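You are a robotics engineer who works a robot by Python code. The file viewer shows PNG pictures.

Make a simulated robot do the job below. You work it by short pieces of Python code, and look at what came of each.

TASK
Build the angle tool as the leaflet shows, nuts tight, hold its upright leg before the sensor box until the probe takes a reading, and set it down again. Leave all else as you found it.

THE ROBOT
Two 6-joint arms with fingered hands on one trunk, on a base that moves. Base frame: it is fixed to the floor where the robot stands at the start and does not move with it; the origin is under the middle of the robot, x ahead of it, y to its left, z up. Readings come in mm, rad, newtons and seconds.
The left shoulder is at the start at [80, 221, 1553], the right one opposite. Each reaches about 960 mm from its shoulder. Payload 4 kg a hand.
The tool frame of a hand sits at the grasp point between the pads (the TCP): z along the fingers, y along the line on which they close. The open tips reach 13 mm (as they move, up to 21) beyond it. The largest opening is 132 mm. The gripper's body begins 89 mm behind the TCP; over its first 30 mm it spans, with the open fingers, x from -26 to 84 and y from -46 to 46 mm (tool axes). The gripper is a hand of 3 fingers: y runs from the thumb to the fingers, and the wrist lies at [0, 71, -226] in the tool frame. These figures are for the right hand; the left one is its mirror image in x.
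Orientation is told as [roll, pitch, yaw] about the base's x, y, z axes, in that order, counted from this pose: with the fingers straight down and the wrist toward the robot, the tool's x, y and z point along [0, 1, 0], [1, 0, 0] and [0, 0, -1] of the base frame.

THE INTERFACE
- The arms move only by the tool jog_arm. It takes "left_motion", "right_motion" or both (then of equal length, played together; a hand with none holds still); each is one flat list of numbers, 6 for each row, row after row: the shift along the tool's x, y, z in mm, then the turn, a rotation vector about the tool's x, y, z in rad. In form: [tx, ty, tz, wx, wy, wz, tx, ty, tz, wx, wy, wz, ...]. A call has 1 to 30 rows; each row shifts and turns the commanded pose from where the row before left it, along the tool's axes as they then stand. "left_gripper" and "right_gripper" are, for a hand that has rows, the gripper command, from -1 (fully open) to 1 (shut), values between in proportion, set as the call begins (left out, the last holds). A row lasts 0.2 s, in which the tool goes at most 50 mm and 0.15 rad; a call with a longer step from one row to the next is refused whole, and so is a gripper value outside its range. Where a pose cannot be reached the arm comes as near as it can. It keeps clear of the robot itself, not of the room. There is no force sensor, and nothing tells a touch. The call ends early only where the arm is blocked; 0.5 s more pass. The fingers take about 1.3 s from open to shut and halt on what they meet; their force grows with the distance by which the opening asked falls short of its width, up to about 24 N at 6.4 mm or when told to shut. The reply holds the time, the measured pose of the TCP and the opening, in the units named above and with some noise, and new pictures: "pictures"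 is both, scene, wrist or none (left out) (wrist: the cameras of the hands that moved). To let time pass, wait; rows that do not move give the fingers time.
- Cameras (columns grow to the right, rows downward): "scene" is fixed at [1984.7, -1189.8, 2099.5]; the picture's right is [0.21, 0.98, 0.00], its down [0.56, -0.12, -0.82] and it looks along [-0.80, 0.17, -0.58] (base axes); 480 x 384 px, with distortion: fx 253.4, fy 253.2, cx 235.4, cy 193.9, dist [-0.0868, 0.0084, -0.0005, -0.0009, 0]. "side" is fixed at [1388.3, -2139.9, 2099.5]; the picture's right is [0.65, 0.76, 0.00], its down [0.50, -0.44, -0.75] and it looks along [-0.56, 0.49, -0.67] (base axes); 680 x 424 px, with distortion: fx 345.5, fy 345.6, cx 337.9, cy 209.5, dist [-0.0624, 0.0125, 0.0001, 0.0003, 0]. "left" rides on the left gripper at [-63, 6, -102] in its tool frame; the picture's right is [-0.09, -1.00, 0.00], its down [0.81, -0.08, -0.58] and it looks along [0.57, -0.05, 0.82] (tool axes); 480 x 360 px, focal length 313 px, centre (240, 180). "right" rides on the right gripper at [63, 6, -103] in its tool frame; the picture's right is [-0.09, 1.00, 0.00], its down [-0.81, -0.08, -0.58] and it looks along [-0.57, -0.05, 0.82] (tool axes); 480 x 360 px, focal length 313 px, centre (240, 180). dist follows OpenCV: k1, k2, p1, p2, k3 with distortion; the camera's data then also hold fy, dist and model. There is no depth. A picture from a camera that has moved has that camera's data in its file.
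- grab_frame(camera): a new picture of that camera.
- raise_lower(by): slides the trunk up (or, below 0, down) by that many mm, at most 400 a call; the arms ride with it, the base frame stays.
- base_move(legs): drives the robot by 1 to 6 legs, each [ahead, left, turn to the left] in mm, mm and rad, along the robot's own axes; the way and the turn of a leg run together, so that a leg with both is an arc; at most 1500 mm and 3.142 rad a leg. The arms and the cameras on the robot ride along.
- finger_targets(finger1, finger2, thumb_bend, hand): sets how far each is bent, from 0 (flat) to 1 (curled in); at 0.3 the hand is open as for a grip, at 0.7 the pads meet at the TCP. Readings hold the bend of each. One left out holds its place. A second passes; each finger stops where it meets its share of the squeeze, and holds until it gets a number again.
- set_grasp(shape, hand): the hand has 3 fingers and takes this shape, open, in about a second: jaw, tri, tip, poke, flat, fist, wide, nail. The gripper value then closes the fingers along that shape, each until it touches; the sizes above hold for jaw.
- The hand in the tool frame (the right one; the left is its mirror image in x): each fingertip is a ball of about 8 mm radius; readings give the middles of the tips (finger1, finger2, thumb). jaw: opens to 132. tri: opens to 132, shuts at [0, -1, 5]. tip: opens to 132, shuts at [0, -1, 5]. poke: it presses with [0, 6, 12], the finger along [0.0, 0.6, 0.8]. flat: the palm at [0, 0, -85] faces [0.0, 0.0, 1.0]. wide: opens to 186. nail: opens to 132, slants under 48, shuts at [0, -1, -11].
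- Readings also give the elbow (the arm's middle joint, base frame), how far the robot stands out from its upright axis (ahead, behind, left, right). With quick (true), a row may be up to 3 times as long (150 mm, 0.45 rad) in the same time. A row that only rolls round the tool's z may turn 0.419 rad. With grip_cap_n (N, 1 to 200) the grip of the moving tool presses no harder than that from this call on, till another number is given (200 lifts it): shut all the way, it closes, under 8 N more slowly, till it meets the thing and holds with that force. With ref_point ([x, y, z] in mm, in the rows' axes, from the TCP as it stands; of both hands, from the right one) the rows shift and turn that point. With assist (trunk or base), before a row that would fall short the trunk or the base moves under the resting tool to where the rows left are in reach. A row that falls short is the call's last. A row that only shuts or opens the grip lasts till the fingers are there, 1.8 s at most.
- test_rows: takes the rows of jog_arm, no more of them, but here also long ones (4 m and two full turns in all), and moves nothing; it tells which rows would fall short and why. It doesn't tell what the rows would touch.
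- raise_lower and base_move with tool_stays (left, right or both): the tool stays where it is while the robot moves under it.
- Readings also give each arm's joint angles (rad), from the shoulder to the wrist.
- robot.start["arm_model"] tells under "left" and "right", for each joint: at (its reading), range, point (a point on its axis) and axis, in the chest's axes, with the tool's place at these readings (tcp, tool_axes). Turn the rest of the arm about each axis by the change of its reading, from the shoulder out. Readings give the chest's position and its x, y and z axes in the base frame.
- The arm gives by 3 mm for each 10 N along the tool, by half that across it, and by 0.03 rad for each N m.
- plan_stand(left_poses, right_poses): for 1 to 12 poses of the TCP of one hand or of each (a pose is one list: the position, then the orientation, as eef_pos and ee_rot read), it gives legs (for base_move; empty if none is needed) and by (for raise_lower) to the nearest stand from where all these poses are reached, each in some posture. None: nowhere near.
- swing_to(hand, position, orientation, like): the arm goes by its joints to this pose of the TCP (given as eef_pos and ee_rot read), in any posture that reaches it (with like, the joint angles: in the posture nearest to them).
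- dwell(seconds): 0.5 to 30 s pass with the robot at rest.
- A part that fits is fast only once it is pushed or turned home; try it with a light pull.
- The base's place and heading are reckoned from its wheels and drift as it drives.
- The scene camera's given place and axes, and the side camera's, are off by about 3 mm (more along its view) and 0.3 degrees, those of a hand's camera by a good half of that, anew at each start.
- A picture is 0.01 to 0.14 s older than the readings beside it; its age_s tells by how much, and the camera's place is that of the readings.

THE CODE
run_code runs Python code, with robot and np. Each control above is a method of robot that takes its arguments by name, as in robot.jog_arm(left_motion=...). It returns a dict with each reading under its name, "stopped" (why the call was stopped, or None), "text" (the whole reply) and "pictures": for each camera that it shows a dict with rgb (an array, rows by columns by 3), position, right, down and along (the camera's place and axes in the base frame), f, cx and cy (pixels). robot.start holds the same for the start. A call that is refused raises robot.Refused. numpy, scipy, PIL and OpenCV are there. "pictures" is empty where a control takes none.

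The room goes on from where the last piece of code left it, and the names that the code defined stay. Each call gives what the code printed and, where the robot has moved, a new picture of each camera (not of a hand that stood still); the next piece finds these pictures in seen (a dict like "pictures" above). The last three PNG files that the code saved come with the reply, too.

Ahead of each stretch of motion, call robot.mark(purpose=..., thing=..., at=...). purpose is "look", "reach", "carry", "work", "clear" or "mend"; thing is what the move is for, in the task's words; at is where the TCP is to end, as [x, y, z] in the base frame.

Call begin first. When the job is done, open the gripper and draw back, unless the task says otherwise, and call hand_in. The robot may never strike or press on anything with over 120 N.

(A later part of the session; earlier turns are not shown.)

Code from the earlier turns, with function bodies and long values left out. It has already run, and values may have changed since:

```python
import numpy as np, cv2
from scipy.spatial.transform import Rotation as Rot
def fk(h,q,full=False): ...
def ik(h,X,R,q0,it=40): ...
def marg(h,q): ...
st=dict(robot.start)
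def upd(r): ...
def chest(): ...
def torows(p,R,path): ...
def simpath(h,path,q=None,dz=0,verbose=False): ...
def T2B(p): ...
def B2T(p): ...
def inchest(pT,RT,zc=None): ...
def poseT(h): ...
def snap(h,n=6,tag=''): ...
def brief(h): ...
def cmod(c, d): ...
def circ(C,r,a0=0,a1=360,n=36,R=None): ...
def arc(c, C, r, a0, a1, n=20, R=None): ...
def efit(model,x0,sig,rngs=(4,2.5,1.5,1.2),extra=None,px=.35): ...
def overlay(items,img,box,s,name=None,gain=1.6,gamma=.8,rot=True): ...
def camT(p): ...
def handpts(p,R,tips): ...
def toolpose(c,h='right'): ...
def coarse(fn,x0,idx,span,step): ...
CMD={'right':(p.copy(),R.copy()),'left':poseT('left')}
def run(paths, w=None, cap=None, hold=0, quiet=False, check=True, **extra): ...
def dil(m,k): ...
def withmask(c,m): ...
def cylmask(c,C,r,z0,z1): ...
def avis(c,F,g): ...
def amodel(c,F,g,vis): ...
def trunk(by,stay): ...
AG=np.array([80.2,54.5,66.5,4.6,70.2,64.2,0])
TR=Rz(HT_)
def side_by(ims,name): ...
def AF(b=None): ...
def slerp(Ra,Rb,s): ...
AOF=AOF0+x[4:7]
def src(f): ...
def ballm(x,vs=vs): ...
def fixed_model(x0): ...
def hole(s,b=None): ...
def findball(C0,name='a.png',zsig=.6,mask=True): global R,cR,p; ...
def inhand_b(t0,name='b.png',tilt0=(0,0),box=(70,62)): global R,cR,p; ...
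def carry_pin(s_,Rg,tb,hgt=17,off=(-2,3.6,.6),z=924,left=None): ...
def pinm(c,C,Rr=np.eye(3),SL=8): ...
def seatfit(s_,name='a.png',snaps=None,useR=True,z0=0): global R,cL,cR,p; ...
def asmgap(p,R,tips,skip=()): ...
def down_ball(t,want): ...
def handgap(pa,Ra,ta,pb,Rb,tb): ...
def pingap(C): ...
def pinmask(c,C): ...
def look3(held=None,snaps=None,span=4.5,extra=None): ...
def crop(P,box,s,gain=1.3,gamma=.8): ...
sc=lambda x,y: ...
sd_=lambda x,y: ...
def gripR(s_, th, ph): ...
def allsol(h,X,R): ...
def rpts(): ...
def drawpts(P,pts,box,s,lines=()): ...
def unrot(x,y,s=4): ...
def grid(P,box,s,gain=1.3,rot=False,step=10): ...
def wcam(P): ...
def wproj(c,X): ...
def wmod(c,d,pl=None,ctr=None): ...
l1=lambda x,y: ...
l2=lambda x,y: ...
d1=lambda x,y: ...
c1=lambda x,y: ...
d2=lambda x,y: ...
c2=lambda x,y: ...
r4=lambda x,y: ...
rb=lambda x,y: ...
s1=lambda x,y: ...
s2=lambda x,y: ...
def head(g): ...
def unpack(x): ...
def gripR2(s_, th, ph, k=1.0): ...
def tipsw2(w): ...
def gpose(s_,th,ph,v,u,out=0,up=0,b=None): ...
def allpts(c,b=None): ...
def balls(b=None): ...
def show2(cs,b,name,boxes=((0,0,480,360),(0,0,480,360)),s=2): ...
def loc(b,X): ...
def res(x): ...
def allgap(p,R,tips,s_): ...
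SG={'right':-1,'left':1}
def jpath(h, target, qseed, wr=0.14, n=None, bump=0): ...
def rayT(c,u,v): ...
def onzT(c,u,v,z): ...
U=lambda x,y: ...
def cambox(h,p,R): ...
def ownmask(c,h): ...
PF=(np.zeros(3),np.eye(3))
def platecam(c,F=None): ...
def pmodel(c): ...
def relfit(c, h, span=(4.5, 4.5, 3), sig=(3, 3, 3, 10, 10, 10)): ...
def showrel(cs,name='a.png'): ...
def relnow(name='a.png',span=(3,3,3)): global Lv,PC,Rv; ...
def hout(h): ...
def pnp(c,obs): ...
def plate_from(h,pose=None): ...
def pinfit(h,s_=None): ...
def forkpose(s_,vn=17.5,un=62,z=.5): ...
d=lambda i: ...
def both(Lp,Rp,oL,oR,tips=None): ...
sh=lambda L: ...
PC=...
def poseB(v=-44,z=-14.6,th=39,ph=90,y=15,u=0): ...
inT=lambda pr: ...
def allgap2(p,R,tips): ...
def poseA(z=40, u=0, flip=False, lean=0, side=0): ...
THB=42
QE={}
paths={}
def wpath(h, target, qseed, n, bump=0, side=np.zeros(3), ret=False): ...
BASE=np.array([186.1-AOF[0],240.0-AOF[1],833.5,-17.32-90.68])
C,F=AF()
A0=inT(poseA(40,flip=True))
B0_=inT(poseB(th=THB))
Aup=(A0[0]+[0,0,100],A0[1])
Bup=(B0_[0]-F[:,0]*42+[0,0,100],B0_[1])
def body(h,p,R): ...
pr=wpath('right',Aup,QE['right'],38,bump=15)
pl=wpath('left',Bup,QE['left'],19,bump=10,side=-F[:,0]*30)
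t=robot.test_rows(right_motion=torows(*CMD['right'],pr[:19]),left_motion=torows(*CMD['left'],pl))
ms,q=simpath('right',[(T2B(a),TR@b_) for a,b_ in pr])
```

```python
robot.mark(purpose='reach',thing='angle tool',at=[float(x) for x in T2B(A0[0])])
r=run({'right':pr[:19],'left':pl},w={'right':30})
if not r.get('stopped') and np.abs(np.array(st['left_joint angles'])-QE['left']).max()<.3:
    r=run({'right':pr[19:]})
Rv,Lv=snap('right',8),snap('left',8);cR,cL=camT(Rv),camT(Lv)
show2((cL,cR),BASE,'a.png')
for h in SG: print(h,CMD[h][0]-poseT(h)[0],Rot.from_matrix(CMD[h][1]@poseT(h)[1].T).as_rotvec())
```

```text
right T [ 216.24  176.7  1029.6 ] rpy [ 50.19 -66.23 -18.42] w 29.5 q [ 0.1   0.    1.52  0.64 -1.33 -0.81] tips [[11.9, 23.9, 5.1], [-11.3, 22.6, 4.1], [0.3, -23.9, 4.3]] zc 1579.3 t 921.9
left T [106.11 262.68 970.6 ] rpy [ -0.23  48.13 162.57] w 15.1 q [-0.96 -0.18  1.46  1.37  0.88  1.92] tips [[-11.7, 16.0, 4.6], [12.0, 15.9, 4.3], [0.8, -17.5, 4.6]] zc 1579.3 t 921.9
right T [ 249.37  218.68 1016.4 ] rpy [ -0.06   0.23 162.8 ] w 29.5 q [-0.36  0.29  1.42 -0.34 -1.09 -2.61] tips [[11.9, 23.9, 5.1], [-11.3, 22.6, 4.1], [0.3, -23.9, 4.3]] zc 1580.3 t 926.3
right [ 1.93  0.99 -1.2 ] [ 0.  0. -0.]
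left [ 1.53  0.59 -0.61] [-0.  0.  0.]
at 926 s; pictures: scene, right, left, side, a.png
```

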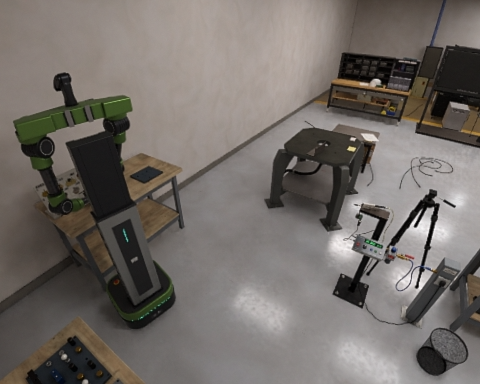

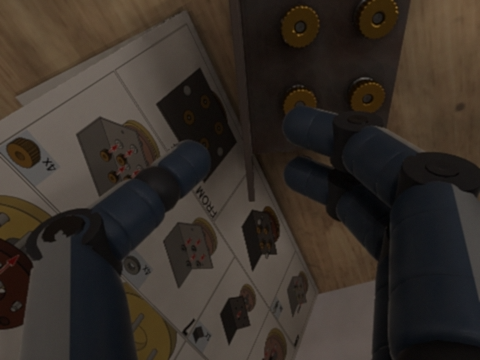

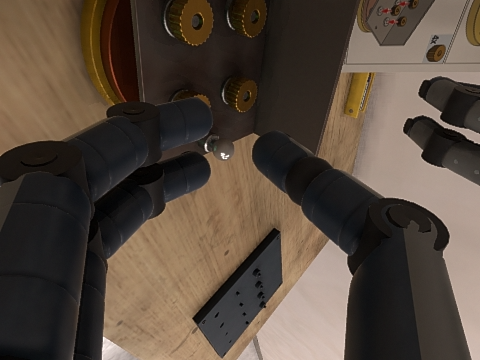

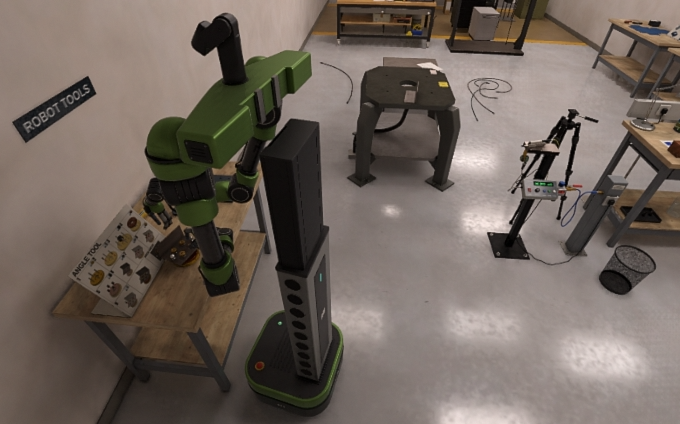

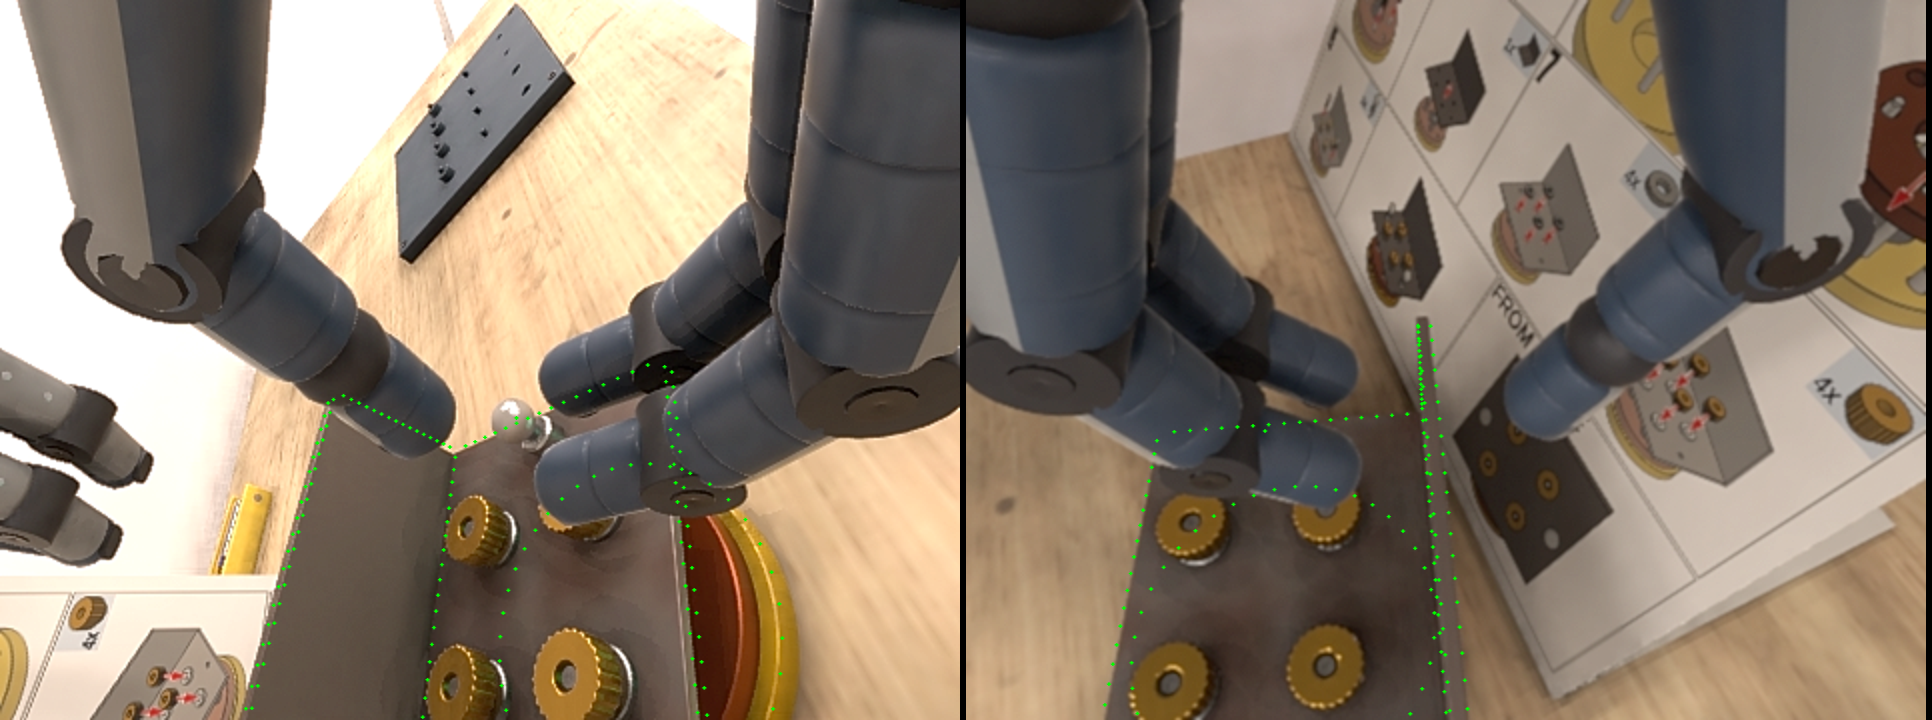

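```python
trunk(-100,None)
Rv,Lv=snap('right',8),snap('left',8);cR,cL=camT(Rv),camT(Lv)
def nutrings(c):
    o=[]
    for s in((26.1,-28),(26.7,28),(-25.3,28.6),(-25.9,-27.4)): o.append((c,circ(np.r_[s,19.2],4.2,n=14)))
    return o
def pmodel(c):
    vis={k:v for k,v in avis(c,PF,AG).items() if k[0] not in 'SB'};return amodel(c,PF,AG,vis)
PC={'left':relfit(platecam(cL),'left'),'right':relfit(platecam(cR),'right')}
def showrel(cs,name='a.png'): side_by([overlay(pmodel(c)+nutrings(c)+[(c,circ(np.array([0,0,-25.]),60,n=60))],c['img'],(0,0,480,360),2,gain=1.6 if c['h']=='left' else 2.1) for c in cs],name)
showrel([PC['left'],PC['right']])
PLAN={'right':poseA(40,flip=True),'left':poseB(th=THB)}
def relrep():
    for h in SG:
        p,R=toolpose(PC[h],h);print(h,'tcp',p.round(1),'plan',PLAN[h][0].round(1),'rot vs plan (deg v,u,z)',np.degrees(Rot.from_matrix(R@PLAN[h][1].T).as_rotvec()).round(1),'tips',[(p+R@np.array(t)).round(1).tolist() for t in st[h+'_fingertips']])
        C1,F1=plate_from(h);print('    plate',C1.round(1),np.degrees(Rot.from_matrix(F1).as_euler('xyz')).round(2))
relrep()
```

```text
time: 928.2
left T [106.89 262.62 872.1 ] rpy [ -0.11  48.13 162.57] w 15.1 q [-0.96 -0.18  1.46  1.37  0.88  1.92] tips [[-11.7, 16.0, 4.6], [12.0, 15.9, 4.3], [0.8, -17.5, 4.6]] zc 1481.2 t 928.2
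  cmd-read [ 2.93  1.17 -1.31]
right T [249.16 218.89 916.3 ] rpy [ -0.23   0.23 162.8 ] w 29.5 q [-0.36  0.29  1.42 -0.34 -1.09 -2.61] tips [[11.9, 23.9, 5.1], [-11.3, 22.6, 4.1], [0.3, -23.9, 4.3]] zc 1481.2 t 928.2
  cmd-read [ 2.14  0.78 -1.1 ]
left fit [-2.4 -0.9 -0.3  2.  -1.9 -0.6] [0.74 1.03 0.94 5.64 2.7  2.23] (0.24, 52)
right fit [ 0.6 -1.4  1.1  1.8 -1.7  4.1] [0.12 1.4  0.63 6.52 1.06 0.76] (0.15, 81)
right tcp [66.7 -2.7 46.8] plan [68.3  0.  44.5] rot vs plan (deg v,u,z) [ 0.1 -0.1 -0.2] tips [[42.8, -14.6, 41.6], [44.2, 8.6, 42.7], [90.6, -3.1, 42.5]]
    plate [186.3 241.1 869.3] [  0.1   -0.15 -17.02]
left tcp [-84.3  -3.    1.4] plan [-37.9  -0.    0.1] rot vs plan (deg v,u,z) [0.2 0.  0.1] tips [[-91.6, 8.8, -13.5], [-91.7, -14.9, -13.3], [-69.2, -3.8, 11.4]]
    plate [188.2 240.2 870.8] [ -0.15  -0.13 -17.41]
at 928 s; pictures: scene, right, left, side, a.png
```

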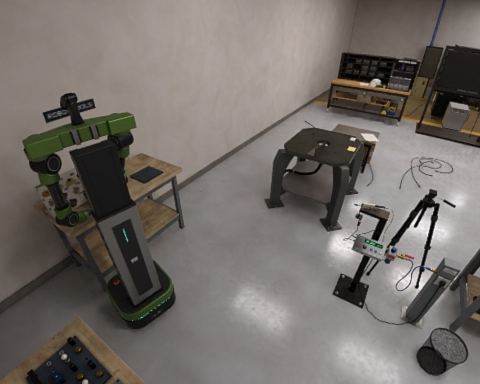

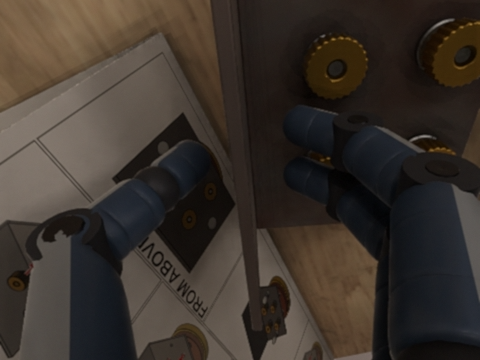

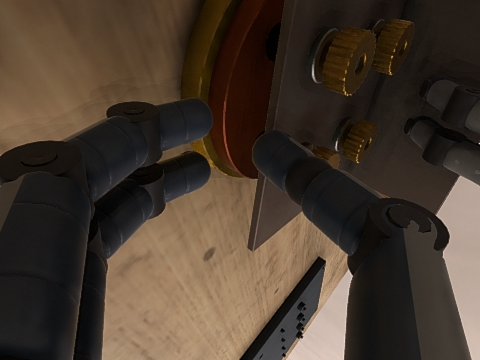

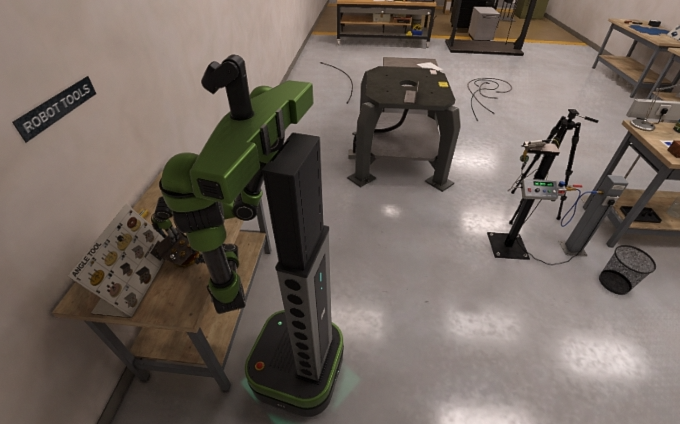

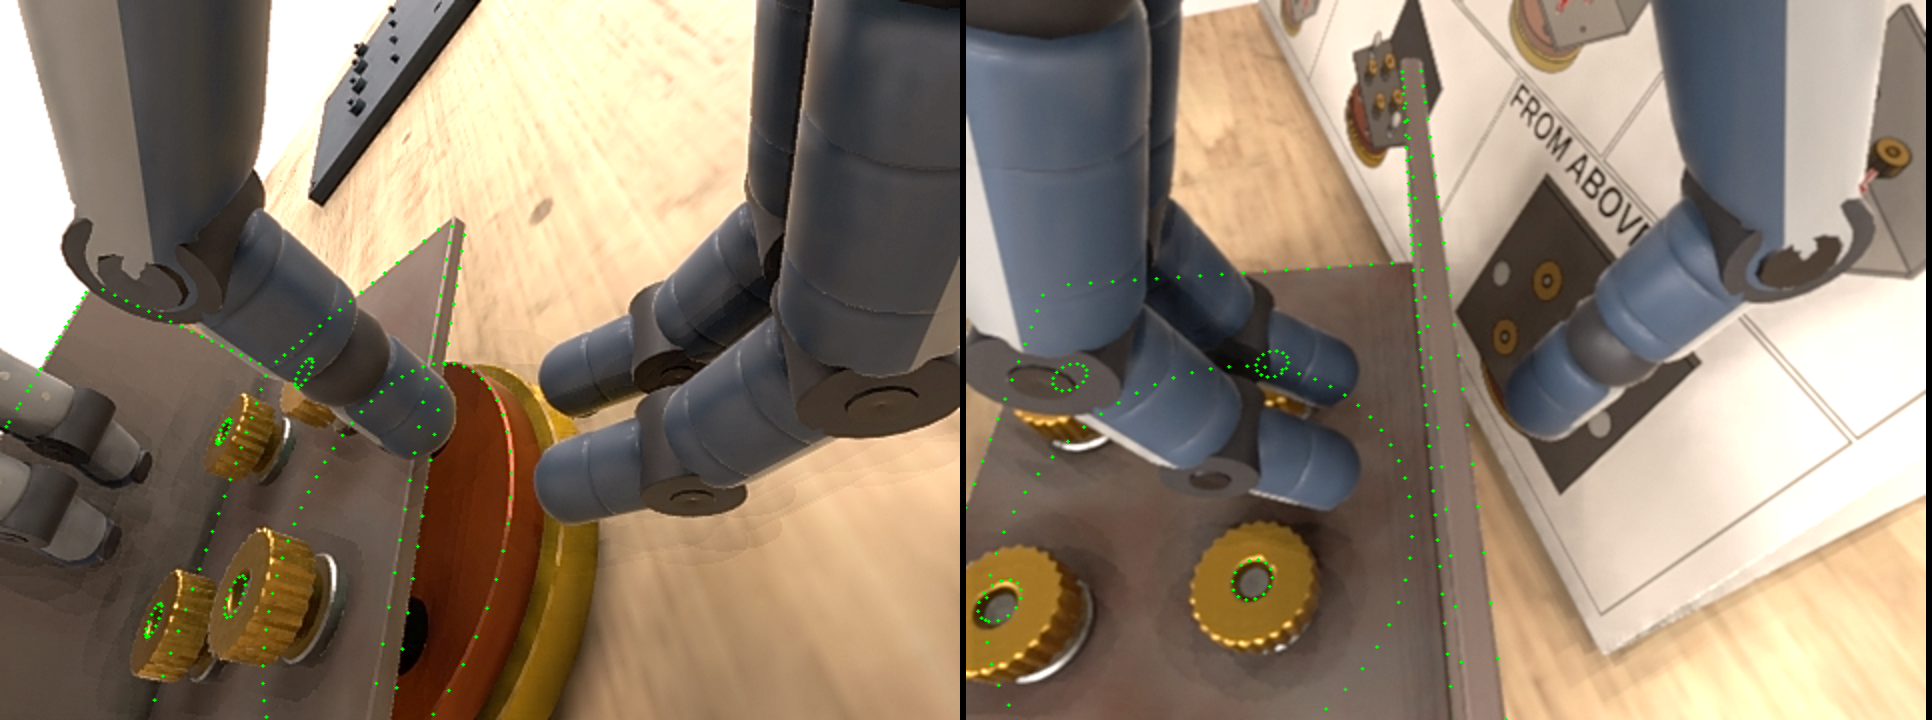

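```python
def relfit(c,h,span=(3,3,3),sig=(3,3,3,8,8,8)):
    m0=ownmask(c,h);m=m0.copy()
    for s in ((26,28),(26,-28),(-26,28),(-26,-28)): m=m|dil(cylmask(c,np.r_[s,19.2],13,-19.2,1),3)
    for s in(-1,1): m=m|dil(cylmask(c,np.r_[0,s*64.2,31],9,-31,1),3)
    cm=withmask(c,m);c0=withmask(c,m0);it=pmodel(cm)+nutrings(c0)
    if h=='left': it+=[(cm,arc(cm,np.array([0,0,-37.4]),65,-60,40,24))] if False else []
    f=lambda d:[(cmod(cc,d),X) for cc,X in it]
    d=coarse(f,np.zeros(6),(0,1,2),span,(.75,.75,.75)) if span else np.zeros(6)
    d,sd,q=efit(f,d,sig,(3,2,1.5,1));print(h,'fit',d.round(1),sd.round(2),q);return cmod(c,d)
PC={h:relfit(PC[h],h,(1.5,1.5,1.5)) for h in SG};relrep()
cl=PC['left'];th=np.radians(np.linspace(140,235,30))
it=pmodel(cl)+nutrings(cl)+[(cl,np.c_[r_*np.cos(th),r_*np.sin(th),np.full(30,z_)]) for r_,z_ in((60,-25),(60,-37),(65,-37.3),(65,-49.8))]
overlay(it,Lv,(170,0,430,260),5,'a.png',gain=1.8);
```

```text
right fit [ 0.1  0.6 -0.1  1.7  0.3  0.5] [0.1  0.21 0.23 1.54 0.74 0.71] (0.16, 106)
left fit [-1.3  0.   1.7  9.9 -1.1 -7. ] [0.27 0.4  0.31 2.25 1.37 1.12] (0.32, 93)
right tcp [66.7 -2.3 46.6] plan [68.3  0.  44.5] rot vs plan (deg v,u,z) [ 0.  -0.  -0.2] tips [[42.8, -14.2, 41.5], [44.2, 9.0, 42.5], [90.6, -2.7, 42.3]]
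    plate [186.2 240.8 869.5] [  0.19  -0.19 -17.01]
left tcp [-85.4  -2.    2.6] plan [-37.9  -0.    0.1] rot vs plan (deg v,u,z) [0.4 0.3 0.7] tips [[-92.9, 9.7, -12.3], [-92.8, -14.0, -12.2], [-70.2, -2.7, 12.4]]
    plate [188.7 238.1 870.2] [ -0.29  -0.46 -18.  ]
at 928 s; pictures: a.png
```

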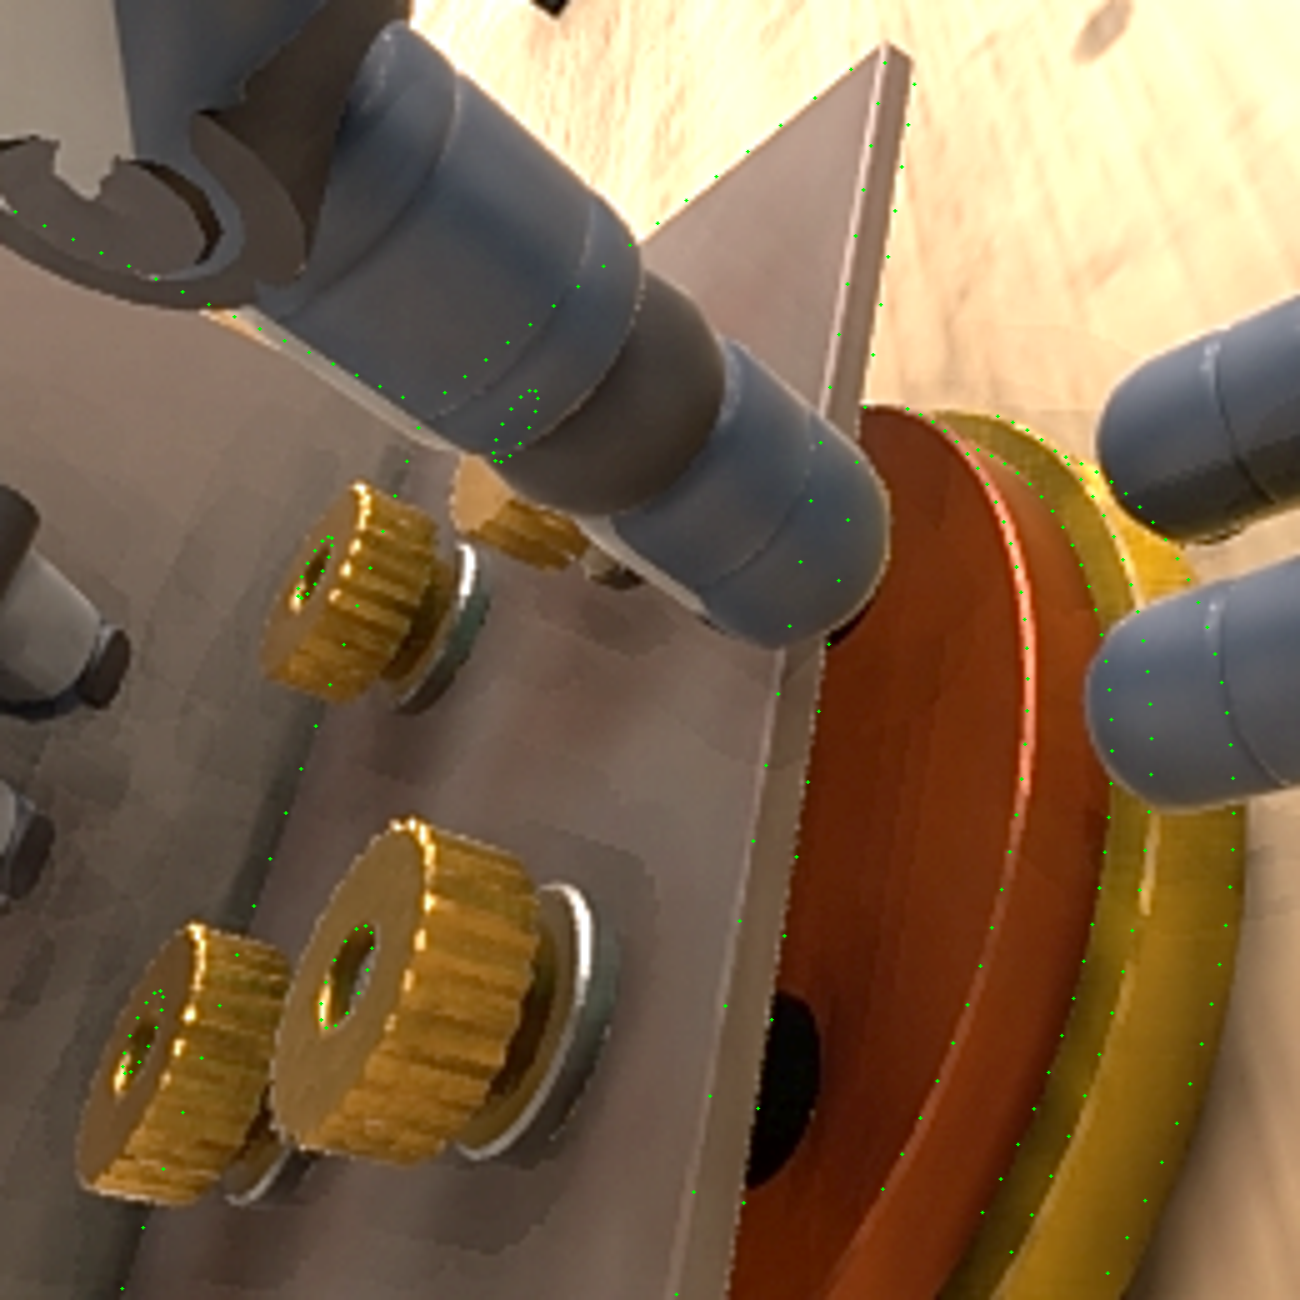

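```python
C,F=AF()
dl=np.array([48.3,2.4,-1.6]);dr=np.array([1.6,2.3,-4.])
pc,Rc=CMD['left'];pl=[(pc+F@(dl*[f,g,g]),Rc) for f,g in((.25,.7),(.5,1),(.72,1),(.88,1),(1,1))]
pc,Rc=CMD['right'];pr=[(pc+F@dr*f,Rc) for f in(.3,.6,.8,1,1)]
r=run({'left':pl,'right':pr})
PC['left']=dict(PC['left'],o=PC['left']['o']+dl);PC['right']=dict(PC['right'],o=PC['right']['o']+dr)
def relnow(name='a.png',span=(3,3,3),n=8):
    global PC,Rv,Lv
    Rv,Lv=snap('right',n),snap('left',n)
    PC={'left':relfit(dict(PC['left'],img=Lv),'left',span),'right':relfit(dict(PC['right'],img=Rv),'right',span)}
    showrel([PC['left'],PC['right']],name);relrep()
relnow()
```

```text
left T [153.24 250.62 869.9 ] rpy [ -0.23  47.84 162.52] w 14.2 q [-0.84 -0.09  1.37  1.31  0.77  1.96] tips [[-12.5, 14.3, 4.8], [12.4, 14.6, 4.6], [0.8, -17.5, 4.6]] zc 1481.2 t 930.5
right T [251.24 221.46 912.  ] rpy [ -0.23   0.23 162.8 ] w 29.5 q [-0.37  0.29  1.4  -0.34 -1.08 -2.6 ] tips [[11.9, 23.9, 5.1], [-11.3, 22.6, 4.1], [0.3, -23.9, 4.3]] zc 1481.2 t 930.5
left fit [ 0.5  2.4 -0.1 -5.7 -6.4  3.8] [0.14 0.17 0.21 1.68 1.1  0.85] (0.23, 74)
right fit [-1.2  0.8  0.3  0.9 -1.7 -0.6] [0.09 0.23 0.23 1.68 0.72 0.67] (0.14, 94)
right tcp [67.4  0.7 42.8] plan [68.3  0.  44.5] rot vs plan (deg v,u,z) [-0.  -0.1 -0.2] tips [[43.5, -11.2, 37.7], [44.9, 12.0, 38.7], [91.3, 0.3, 38.6]]
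    plate [186.7 240.7 869.1] [  0.25  -0.09 -16.98]
left tcp [-37.3   2.2   0.6] plan [-37.9  -0.    0.1] rot vs plan (deg v,u,z) [0.4 0.5 0.1] tips [[-43.4, 14.8, -13.1], [-43.7, -10.1, -13.4], [-22.1, 1.3, 10.4]]
    plate [188.1 237.4 869.5] [ -0.28  -0.32 -17.46]
at 931 s; pictures: scene, right, left, side, a.png
```

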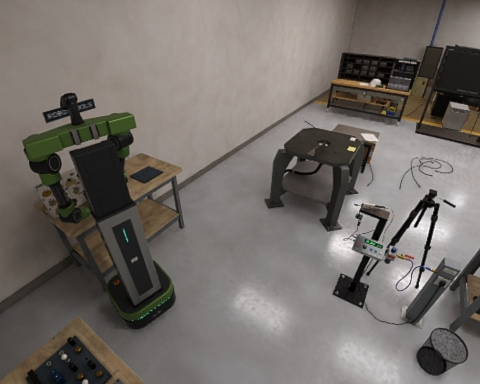

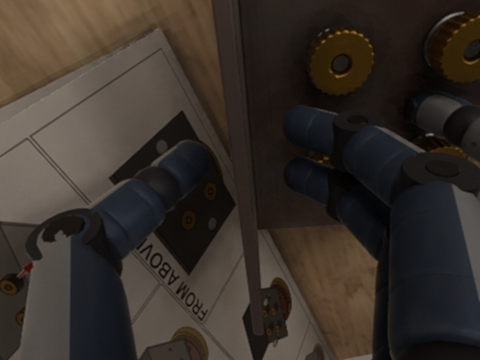

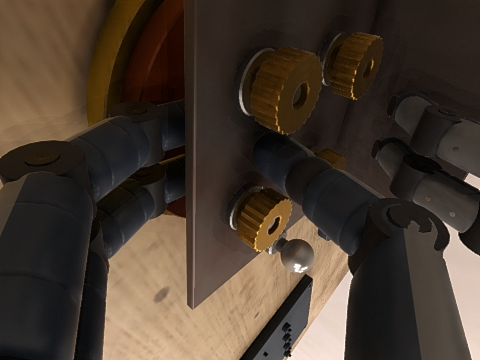

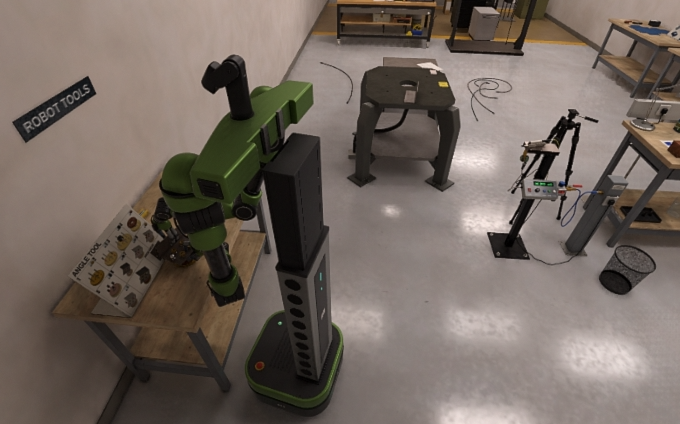

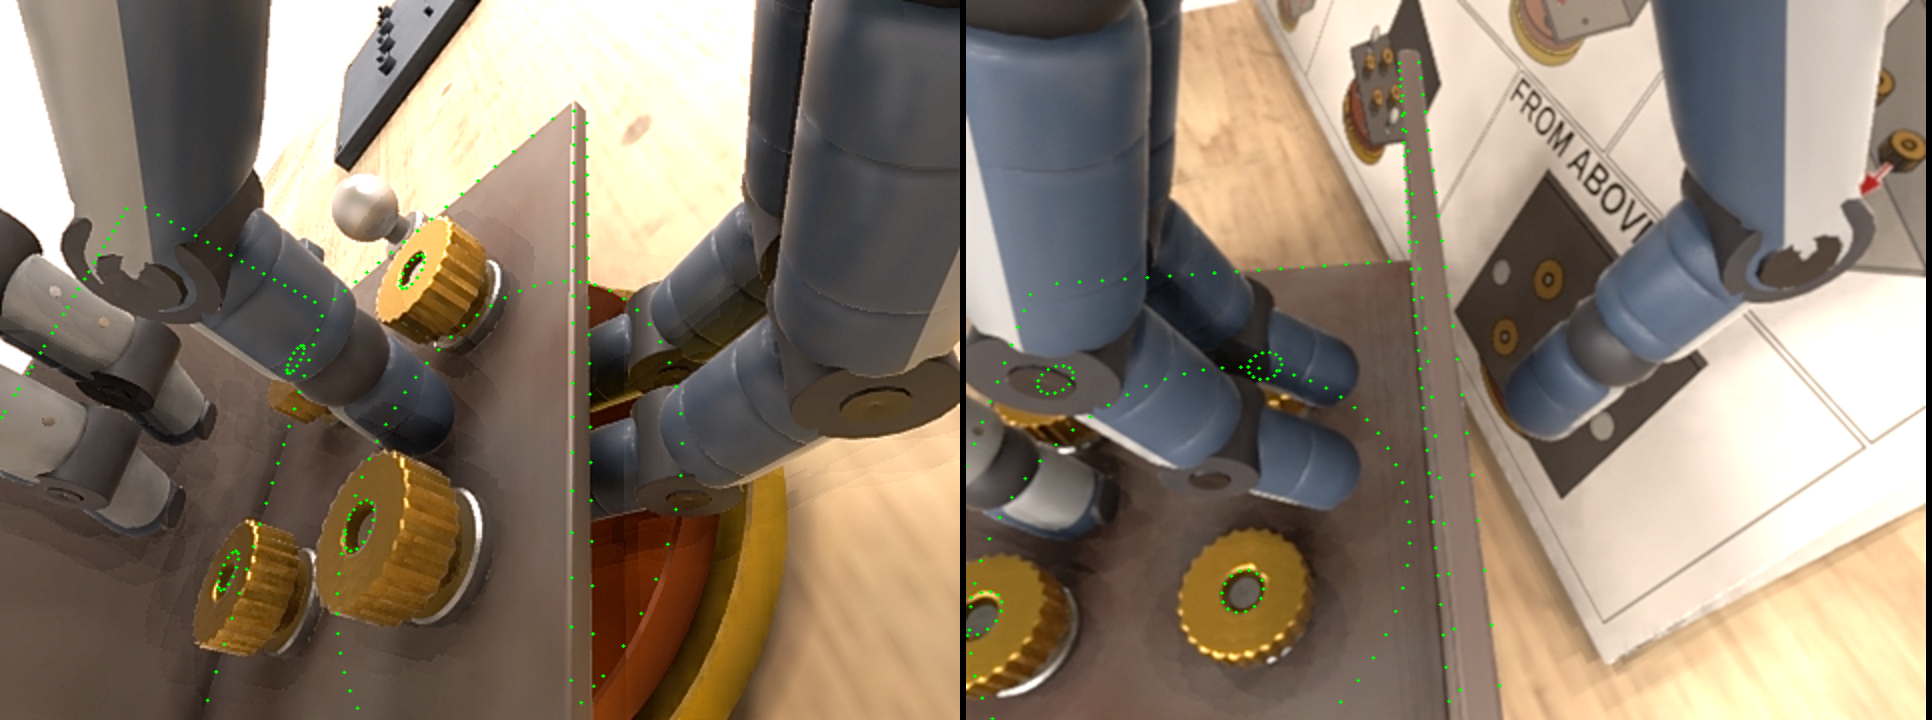

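```python
r=upd(robot.jog_arm(right_motion=[0.]*6,right_gripper=1,grip_cap_n=200,pictures='none'));brief('right');print(st['right_bend'])
if max(st['right_bend'])<.74:
    r=upd(robot.finger_targets(hand='left',finger1=0.705,finger2=0.705));brief('left');brief('right');print(st['left_bend'],st['right_bend'])
relnow(n=4)
for h in SG: print(h,(F.T@(poseT(h)[0]-CMD[h][0])).round(1))
```

```text
right T [250.96 221.32 913.9 ] rpy [ -0.29   0.23 162.8 ] w 0.0 q [-0.37  0.3   1.4  -0.34 -1.08 -2.6 ] tips [[12.2, 9.7, 6.3], [-11.5, 10.4, 7.4], [0.1, -10.7, 4.9]] zc 1480.5 t 932.3
[0.69, 0.69, 0.7]
left T [152.95 250.61 869.8 ] rpy [ -0.23  48.19 162.52] w 13.0 q [-0.84 -0.09  1.36  1.3   0.77  1.97] tips [[-12.4, 8.7, 6.2], [12.0, 9.7, 7.5], [0.3, -16.3, 4.6]] zc 1481.5 t 934.0
right T [253.29 221.99 927.9 ] rpy [ -0.29   0.57 162.74] w 0.4 q [-0.37  0.31  1.42 -0.33 -1.1  -2.62] tips [[12.4, 8.4, 5.1], [-12.4, 8.1, 5.3], [0.5, -2.7, 0.6]] zc 1481.5 t 934.0
[0.69, 0.69, 0.66] [0.7, 0.7, 0.76]
left fit [ 1.9  0.7 -0.  -5.2 -4.9  6.1] [0.12 0.17 0.18 1.54 0.94 0.77] (0.27, 81)
right fit [ 2.6  4.8 -5.   0.3 28.7 21. ] [0.14 0.46 0.37 3.64 1.16 1.24] (0.25, 59)
right tcp [66.2  5.8 37.9] plan [68.3  0.  44.5] rot vs plan (deg v,u,z) [ 0.1  1.9 -0.3] tips [[57.6, -6.6, 33.1], [58.0, 18.2, 32.9], [68.9, 5.3, 37.2]]
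    plate [189.9 235.4 887.1] [  0.13  -2.47 -17.  ]
left tcp [-36.    2.4   0.4] plan [-37.9  -0.    0.1] rot vs plan (deg v,u,z) [ 0.6  0.5 -0.4] tips [[-37.2, 14.9, -10.1], [-37.1, -9.5, -11.9], [-21.6, 1.9, 9.3]]
    plate [186.7 237.9 869.8] [ -0.41  -0.67 -16.94]
right [-0.4  0.5 16.7]
left [-3.2 -2.1  0.6]
at 934 s; pictures: scene, right, side, a.png
```

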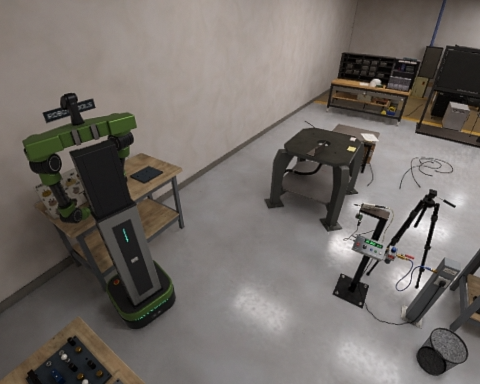

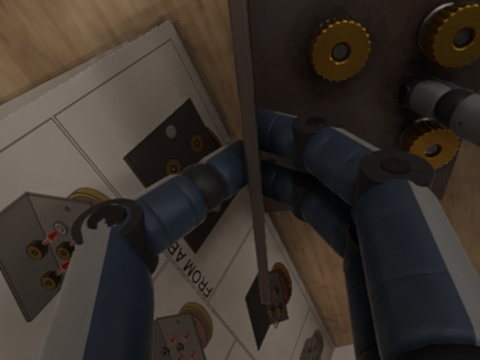

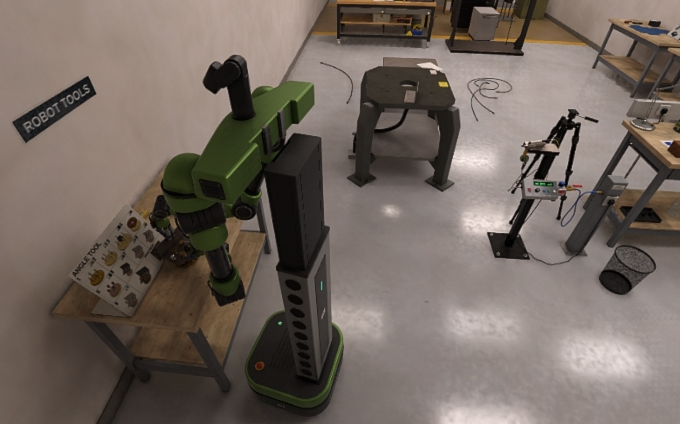

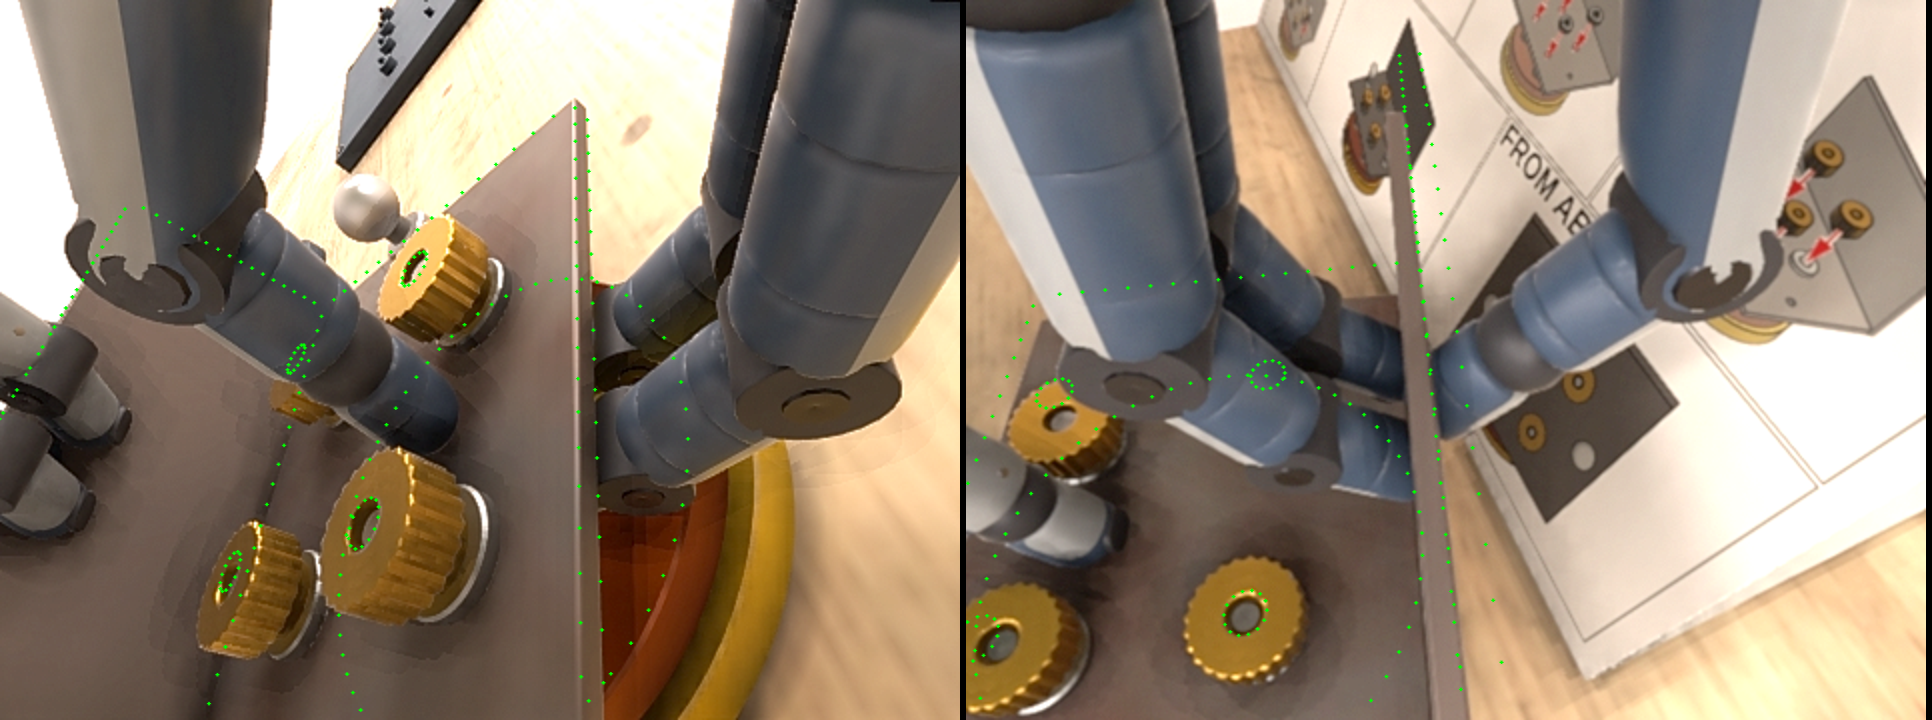

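```python
print(r['text'])
FR=[robot.grab_frame(camera='right')['pictures']['right'] for k in range(6)]
print(np.array([B2T(f['position']) for f in FR]).round(1),B2T(Rv['position']).round(1))
La=robot.grab_frame(camera='left')['pictures']['left']
side_by([crop(FR[0],(150,60,370,260),4,2.2),crop(FR[-1],(150,60,370,260),4,2.2)],'a.png')
side_by([crop(La,(0,0,480,360),3,2.0)],'b.png')
```

```text
time: 934.0
left_eef_pos: [94.5, -1960.3, 869.8]
left_ee_rot: [-0.004, 0.841, 0.466]
left_grip_width: 13.0
left_shape: fingers
left_bend: [0.69, 0.69, 0.66]
left_fingertips: [[-12.4, 8.7, 6.2], [12.0, 9.7, 7.5], [0.3, -16.3, 4.6]]
left_joint angles: [-0.841, -0.086, 0.0, 1.358, 1.297, 0.77, 1.97]
left_elbow: [590.7, -1946.2, 1104.7]
right_eef_pos: [2.6, -2009.7, 927.9]
right_ee_rot: [-0.005, 0.01, 0.47]
right_grip_width: 0.4
right_shape: jaw
right_bend: [0.7, 0.7, 0.76]
right_fingertips: [[12.4, 8.4, 5.1], [-12.4, 8.1, 5.3], [0.5, -2.7, 0.6]]
right_joint angles: [-0.367, 0.307, 0.0, 1.424, -0.332, -1.103, -2.615]
right_elbow: [266.9, -1699.3, 1136.1]
trunk travel left (down, up): [-733.0, 107.0]
robot x, y, heading: [543.3, -1719.2, -2.567]
stands out: [666.0, 290.0, 323.0, 313.0]
chest position: [544.4, -1718.0, 1481.5]
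chest axes: [[-0.8389, -0.5443, 0.0015], [0.5443, -0.8389, -0.0003], [0.0014, 0.0005, 1.0]]
[[ 227.2  162.4 1030.9]
 [ 227.2  162.4 1030.9]
 [ 227.2  162.4 1030.9]
 [ 227.2  162.4 1030.9]
 [ 227.2  162.4 1030.9]
 [ 227.2  162.4 1030.9]] [ 226.6  162.2 1030.6]
at 937 s; pictures: a.png, b.png
```

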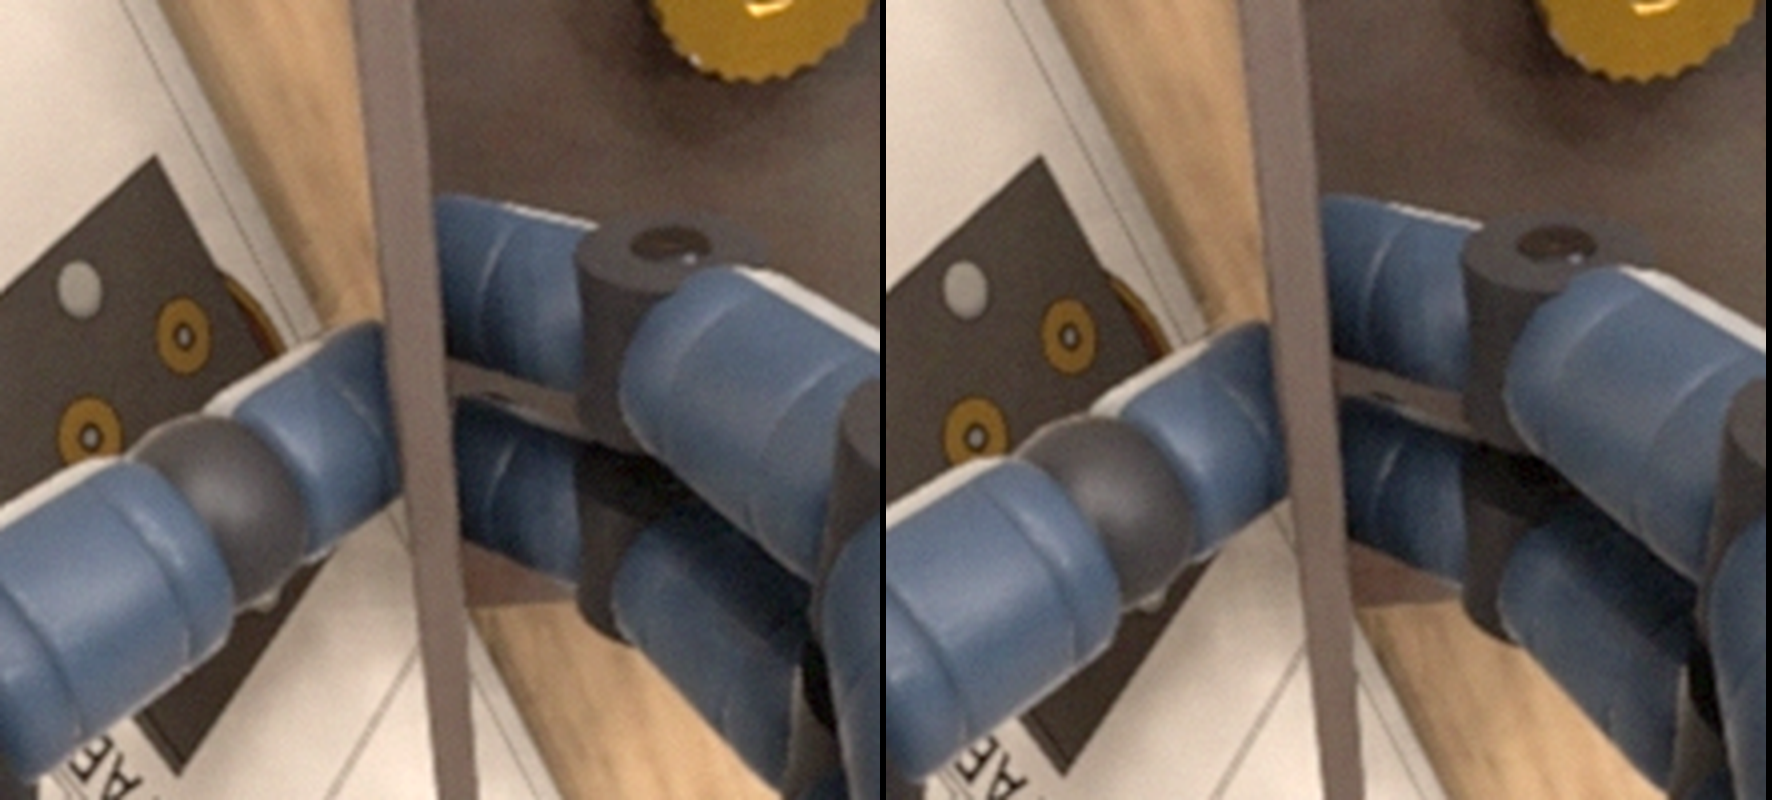

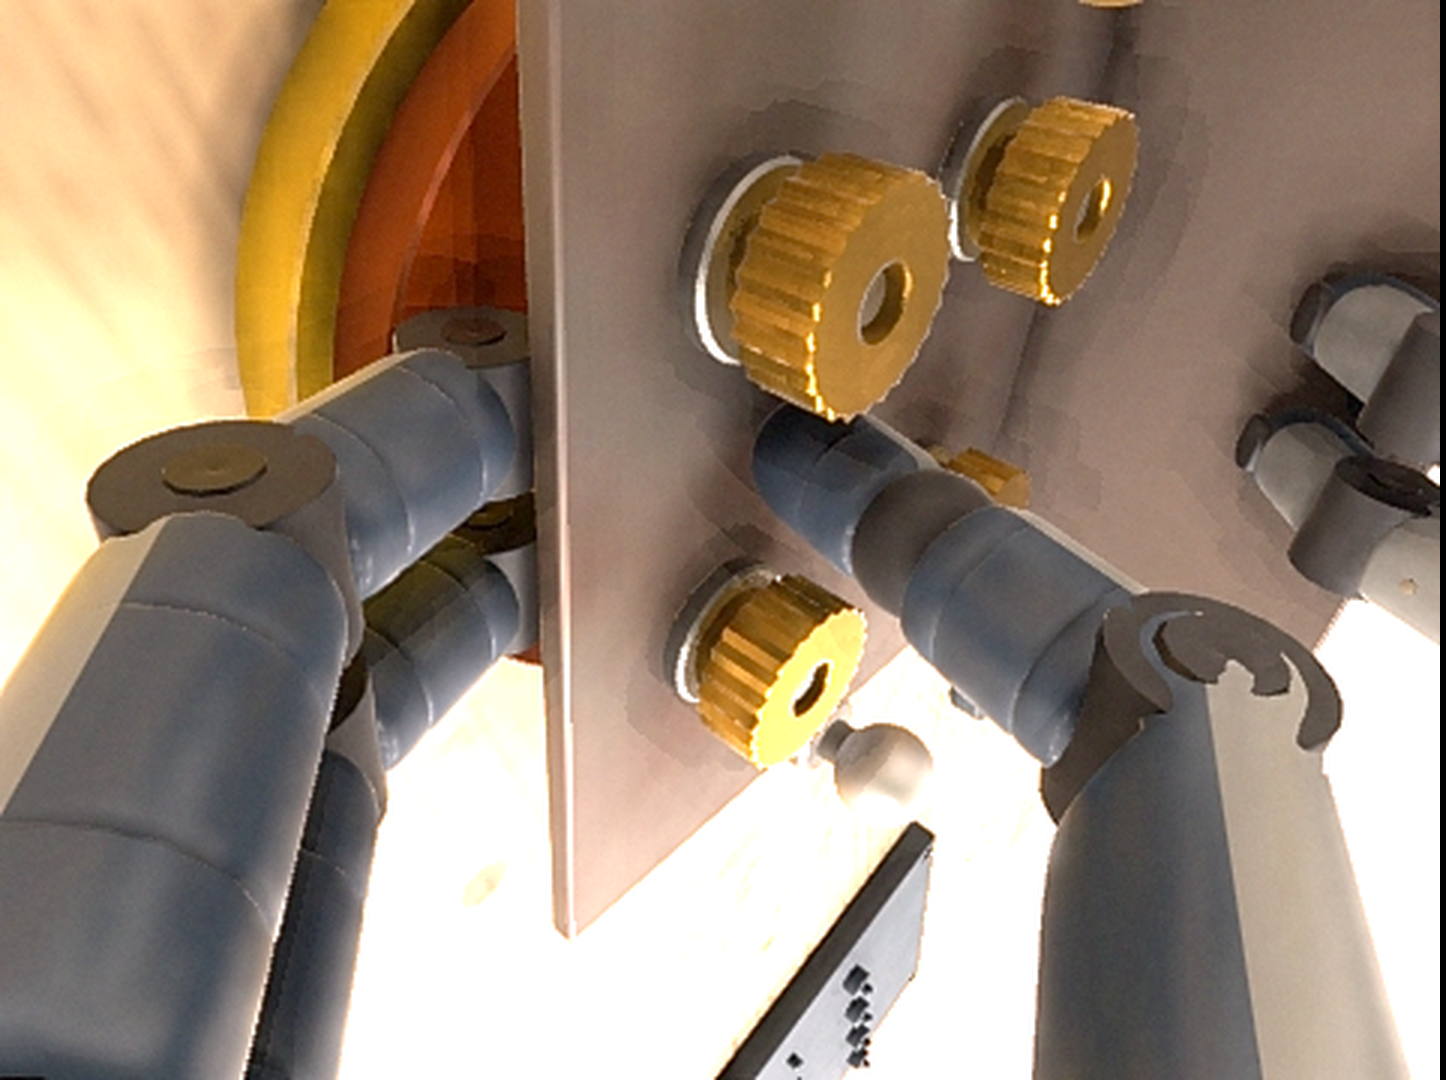

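```python
pc,Rc=CMD['right']
robot.mark(purpose='carry',thing='angle tool',at=[float(x) for x in T2B(pc+[0,0,70])])
r=run({'right':[(pc+[0,0,7],Rc),(pc+[0,0,14],Rc)]});print(st['right_bend']);brief('left')
Rv,Lv=snap('right',4),snap('left',4)
side_by([crop(Lv,(0,0,480,360),2,1.8),crop(Rv,(0,0,480,360),2,2.0)],'a.png')
print(B2T(Rv['position']))
```

```text
right T [252.44 222.12 939.7 ] rpy [ -0.17   0.46 162.86] w 0.0 q [-0.37  0.31  1.46 -0.33 -1.14 -2.63] tips [[11.8, 9.2, 5.2], [-12.5, 9.3, 6.0], [0.8, -2.0, 0.2]] zc 1481.5 t 938.3
[0.7, 0.69, 0.76]
left T [152.11 250.6  869.6 ] rpy [ -0.17  48.41 162.57] w 13.4 q [-0.84 -0.09  1.35  1.29  0.77  1.98] tips [[-12.4, 8.7, 6.2], [12.0, 9.7, 7.5], [-0.4, -17.3, 4.6]] zc 1481.5 t 938.3
[ 226.82  162.26 1044.38]
at 939 s; pictures: scene, right, side, a.png
```

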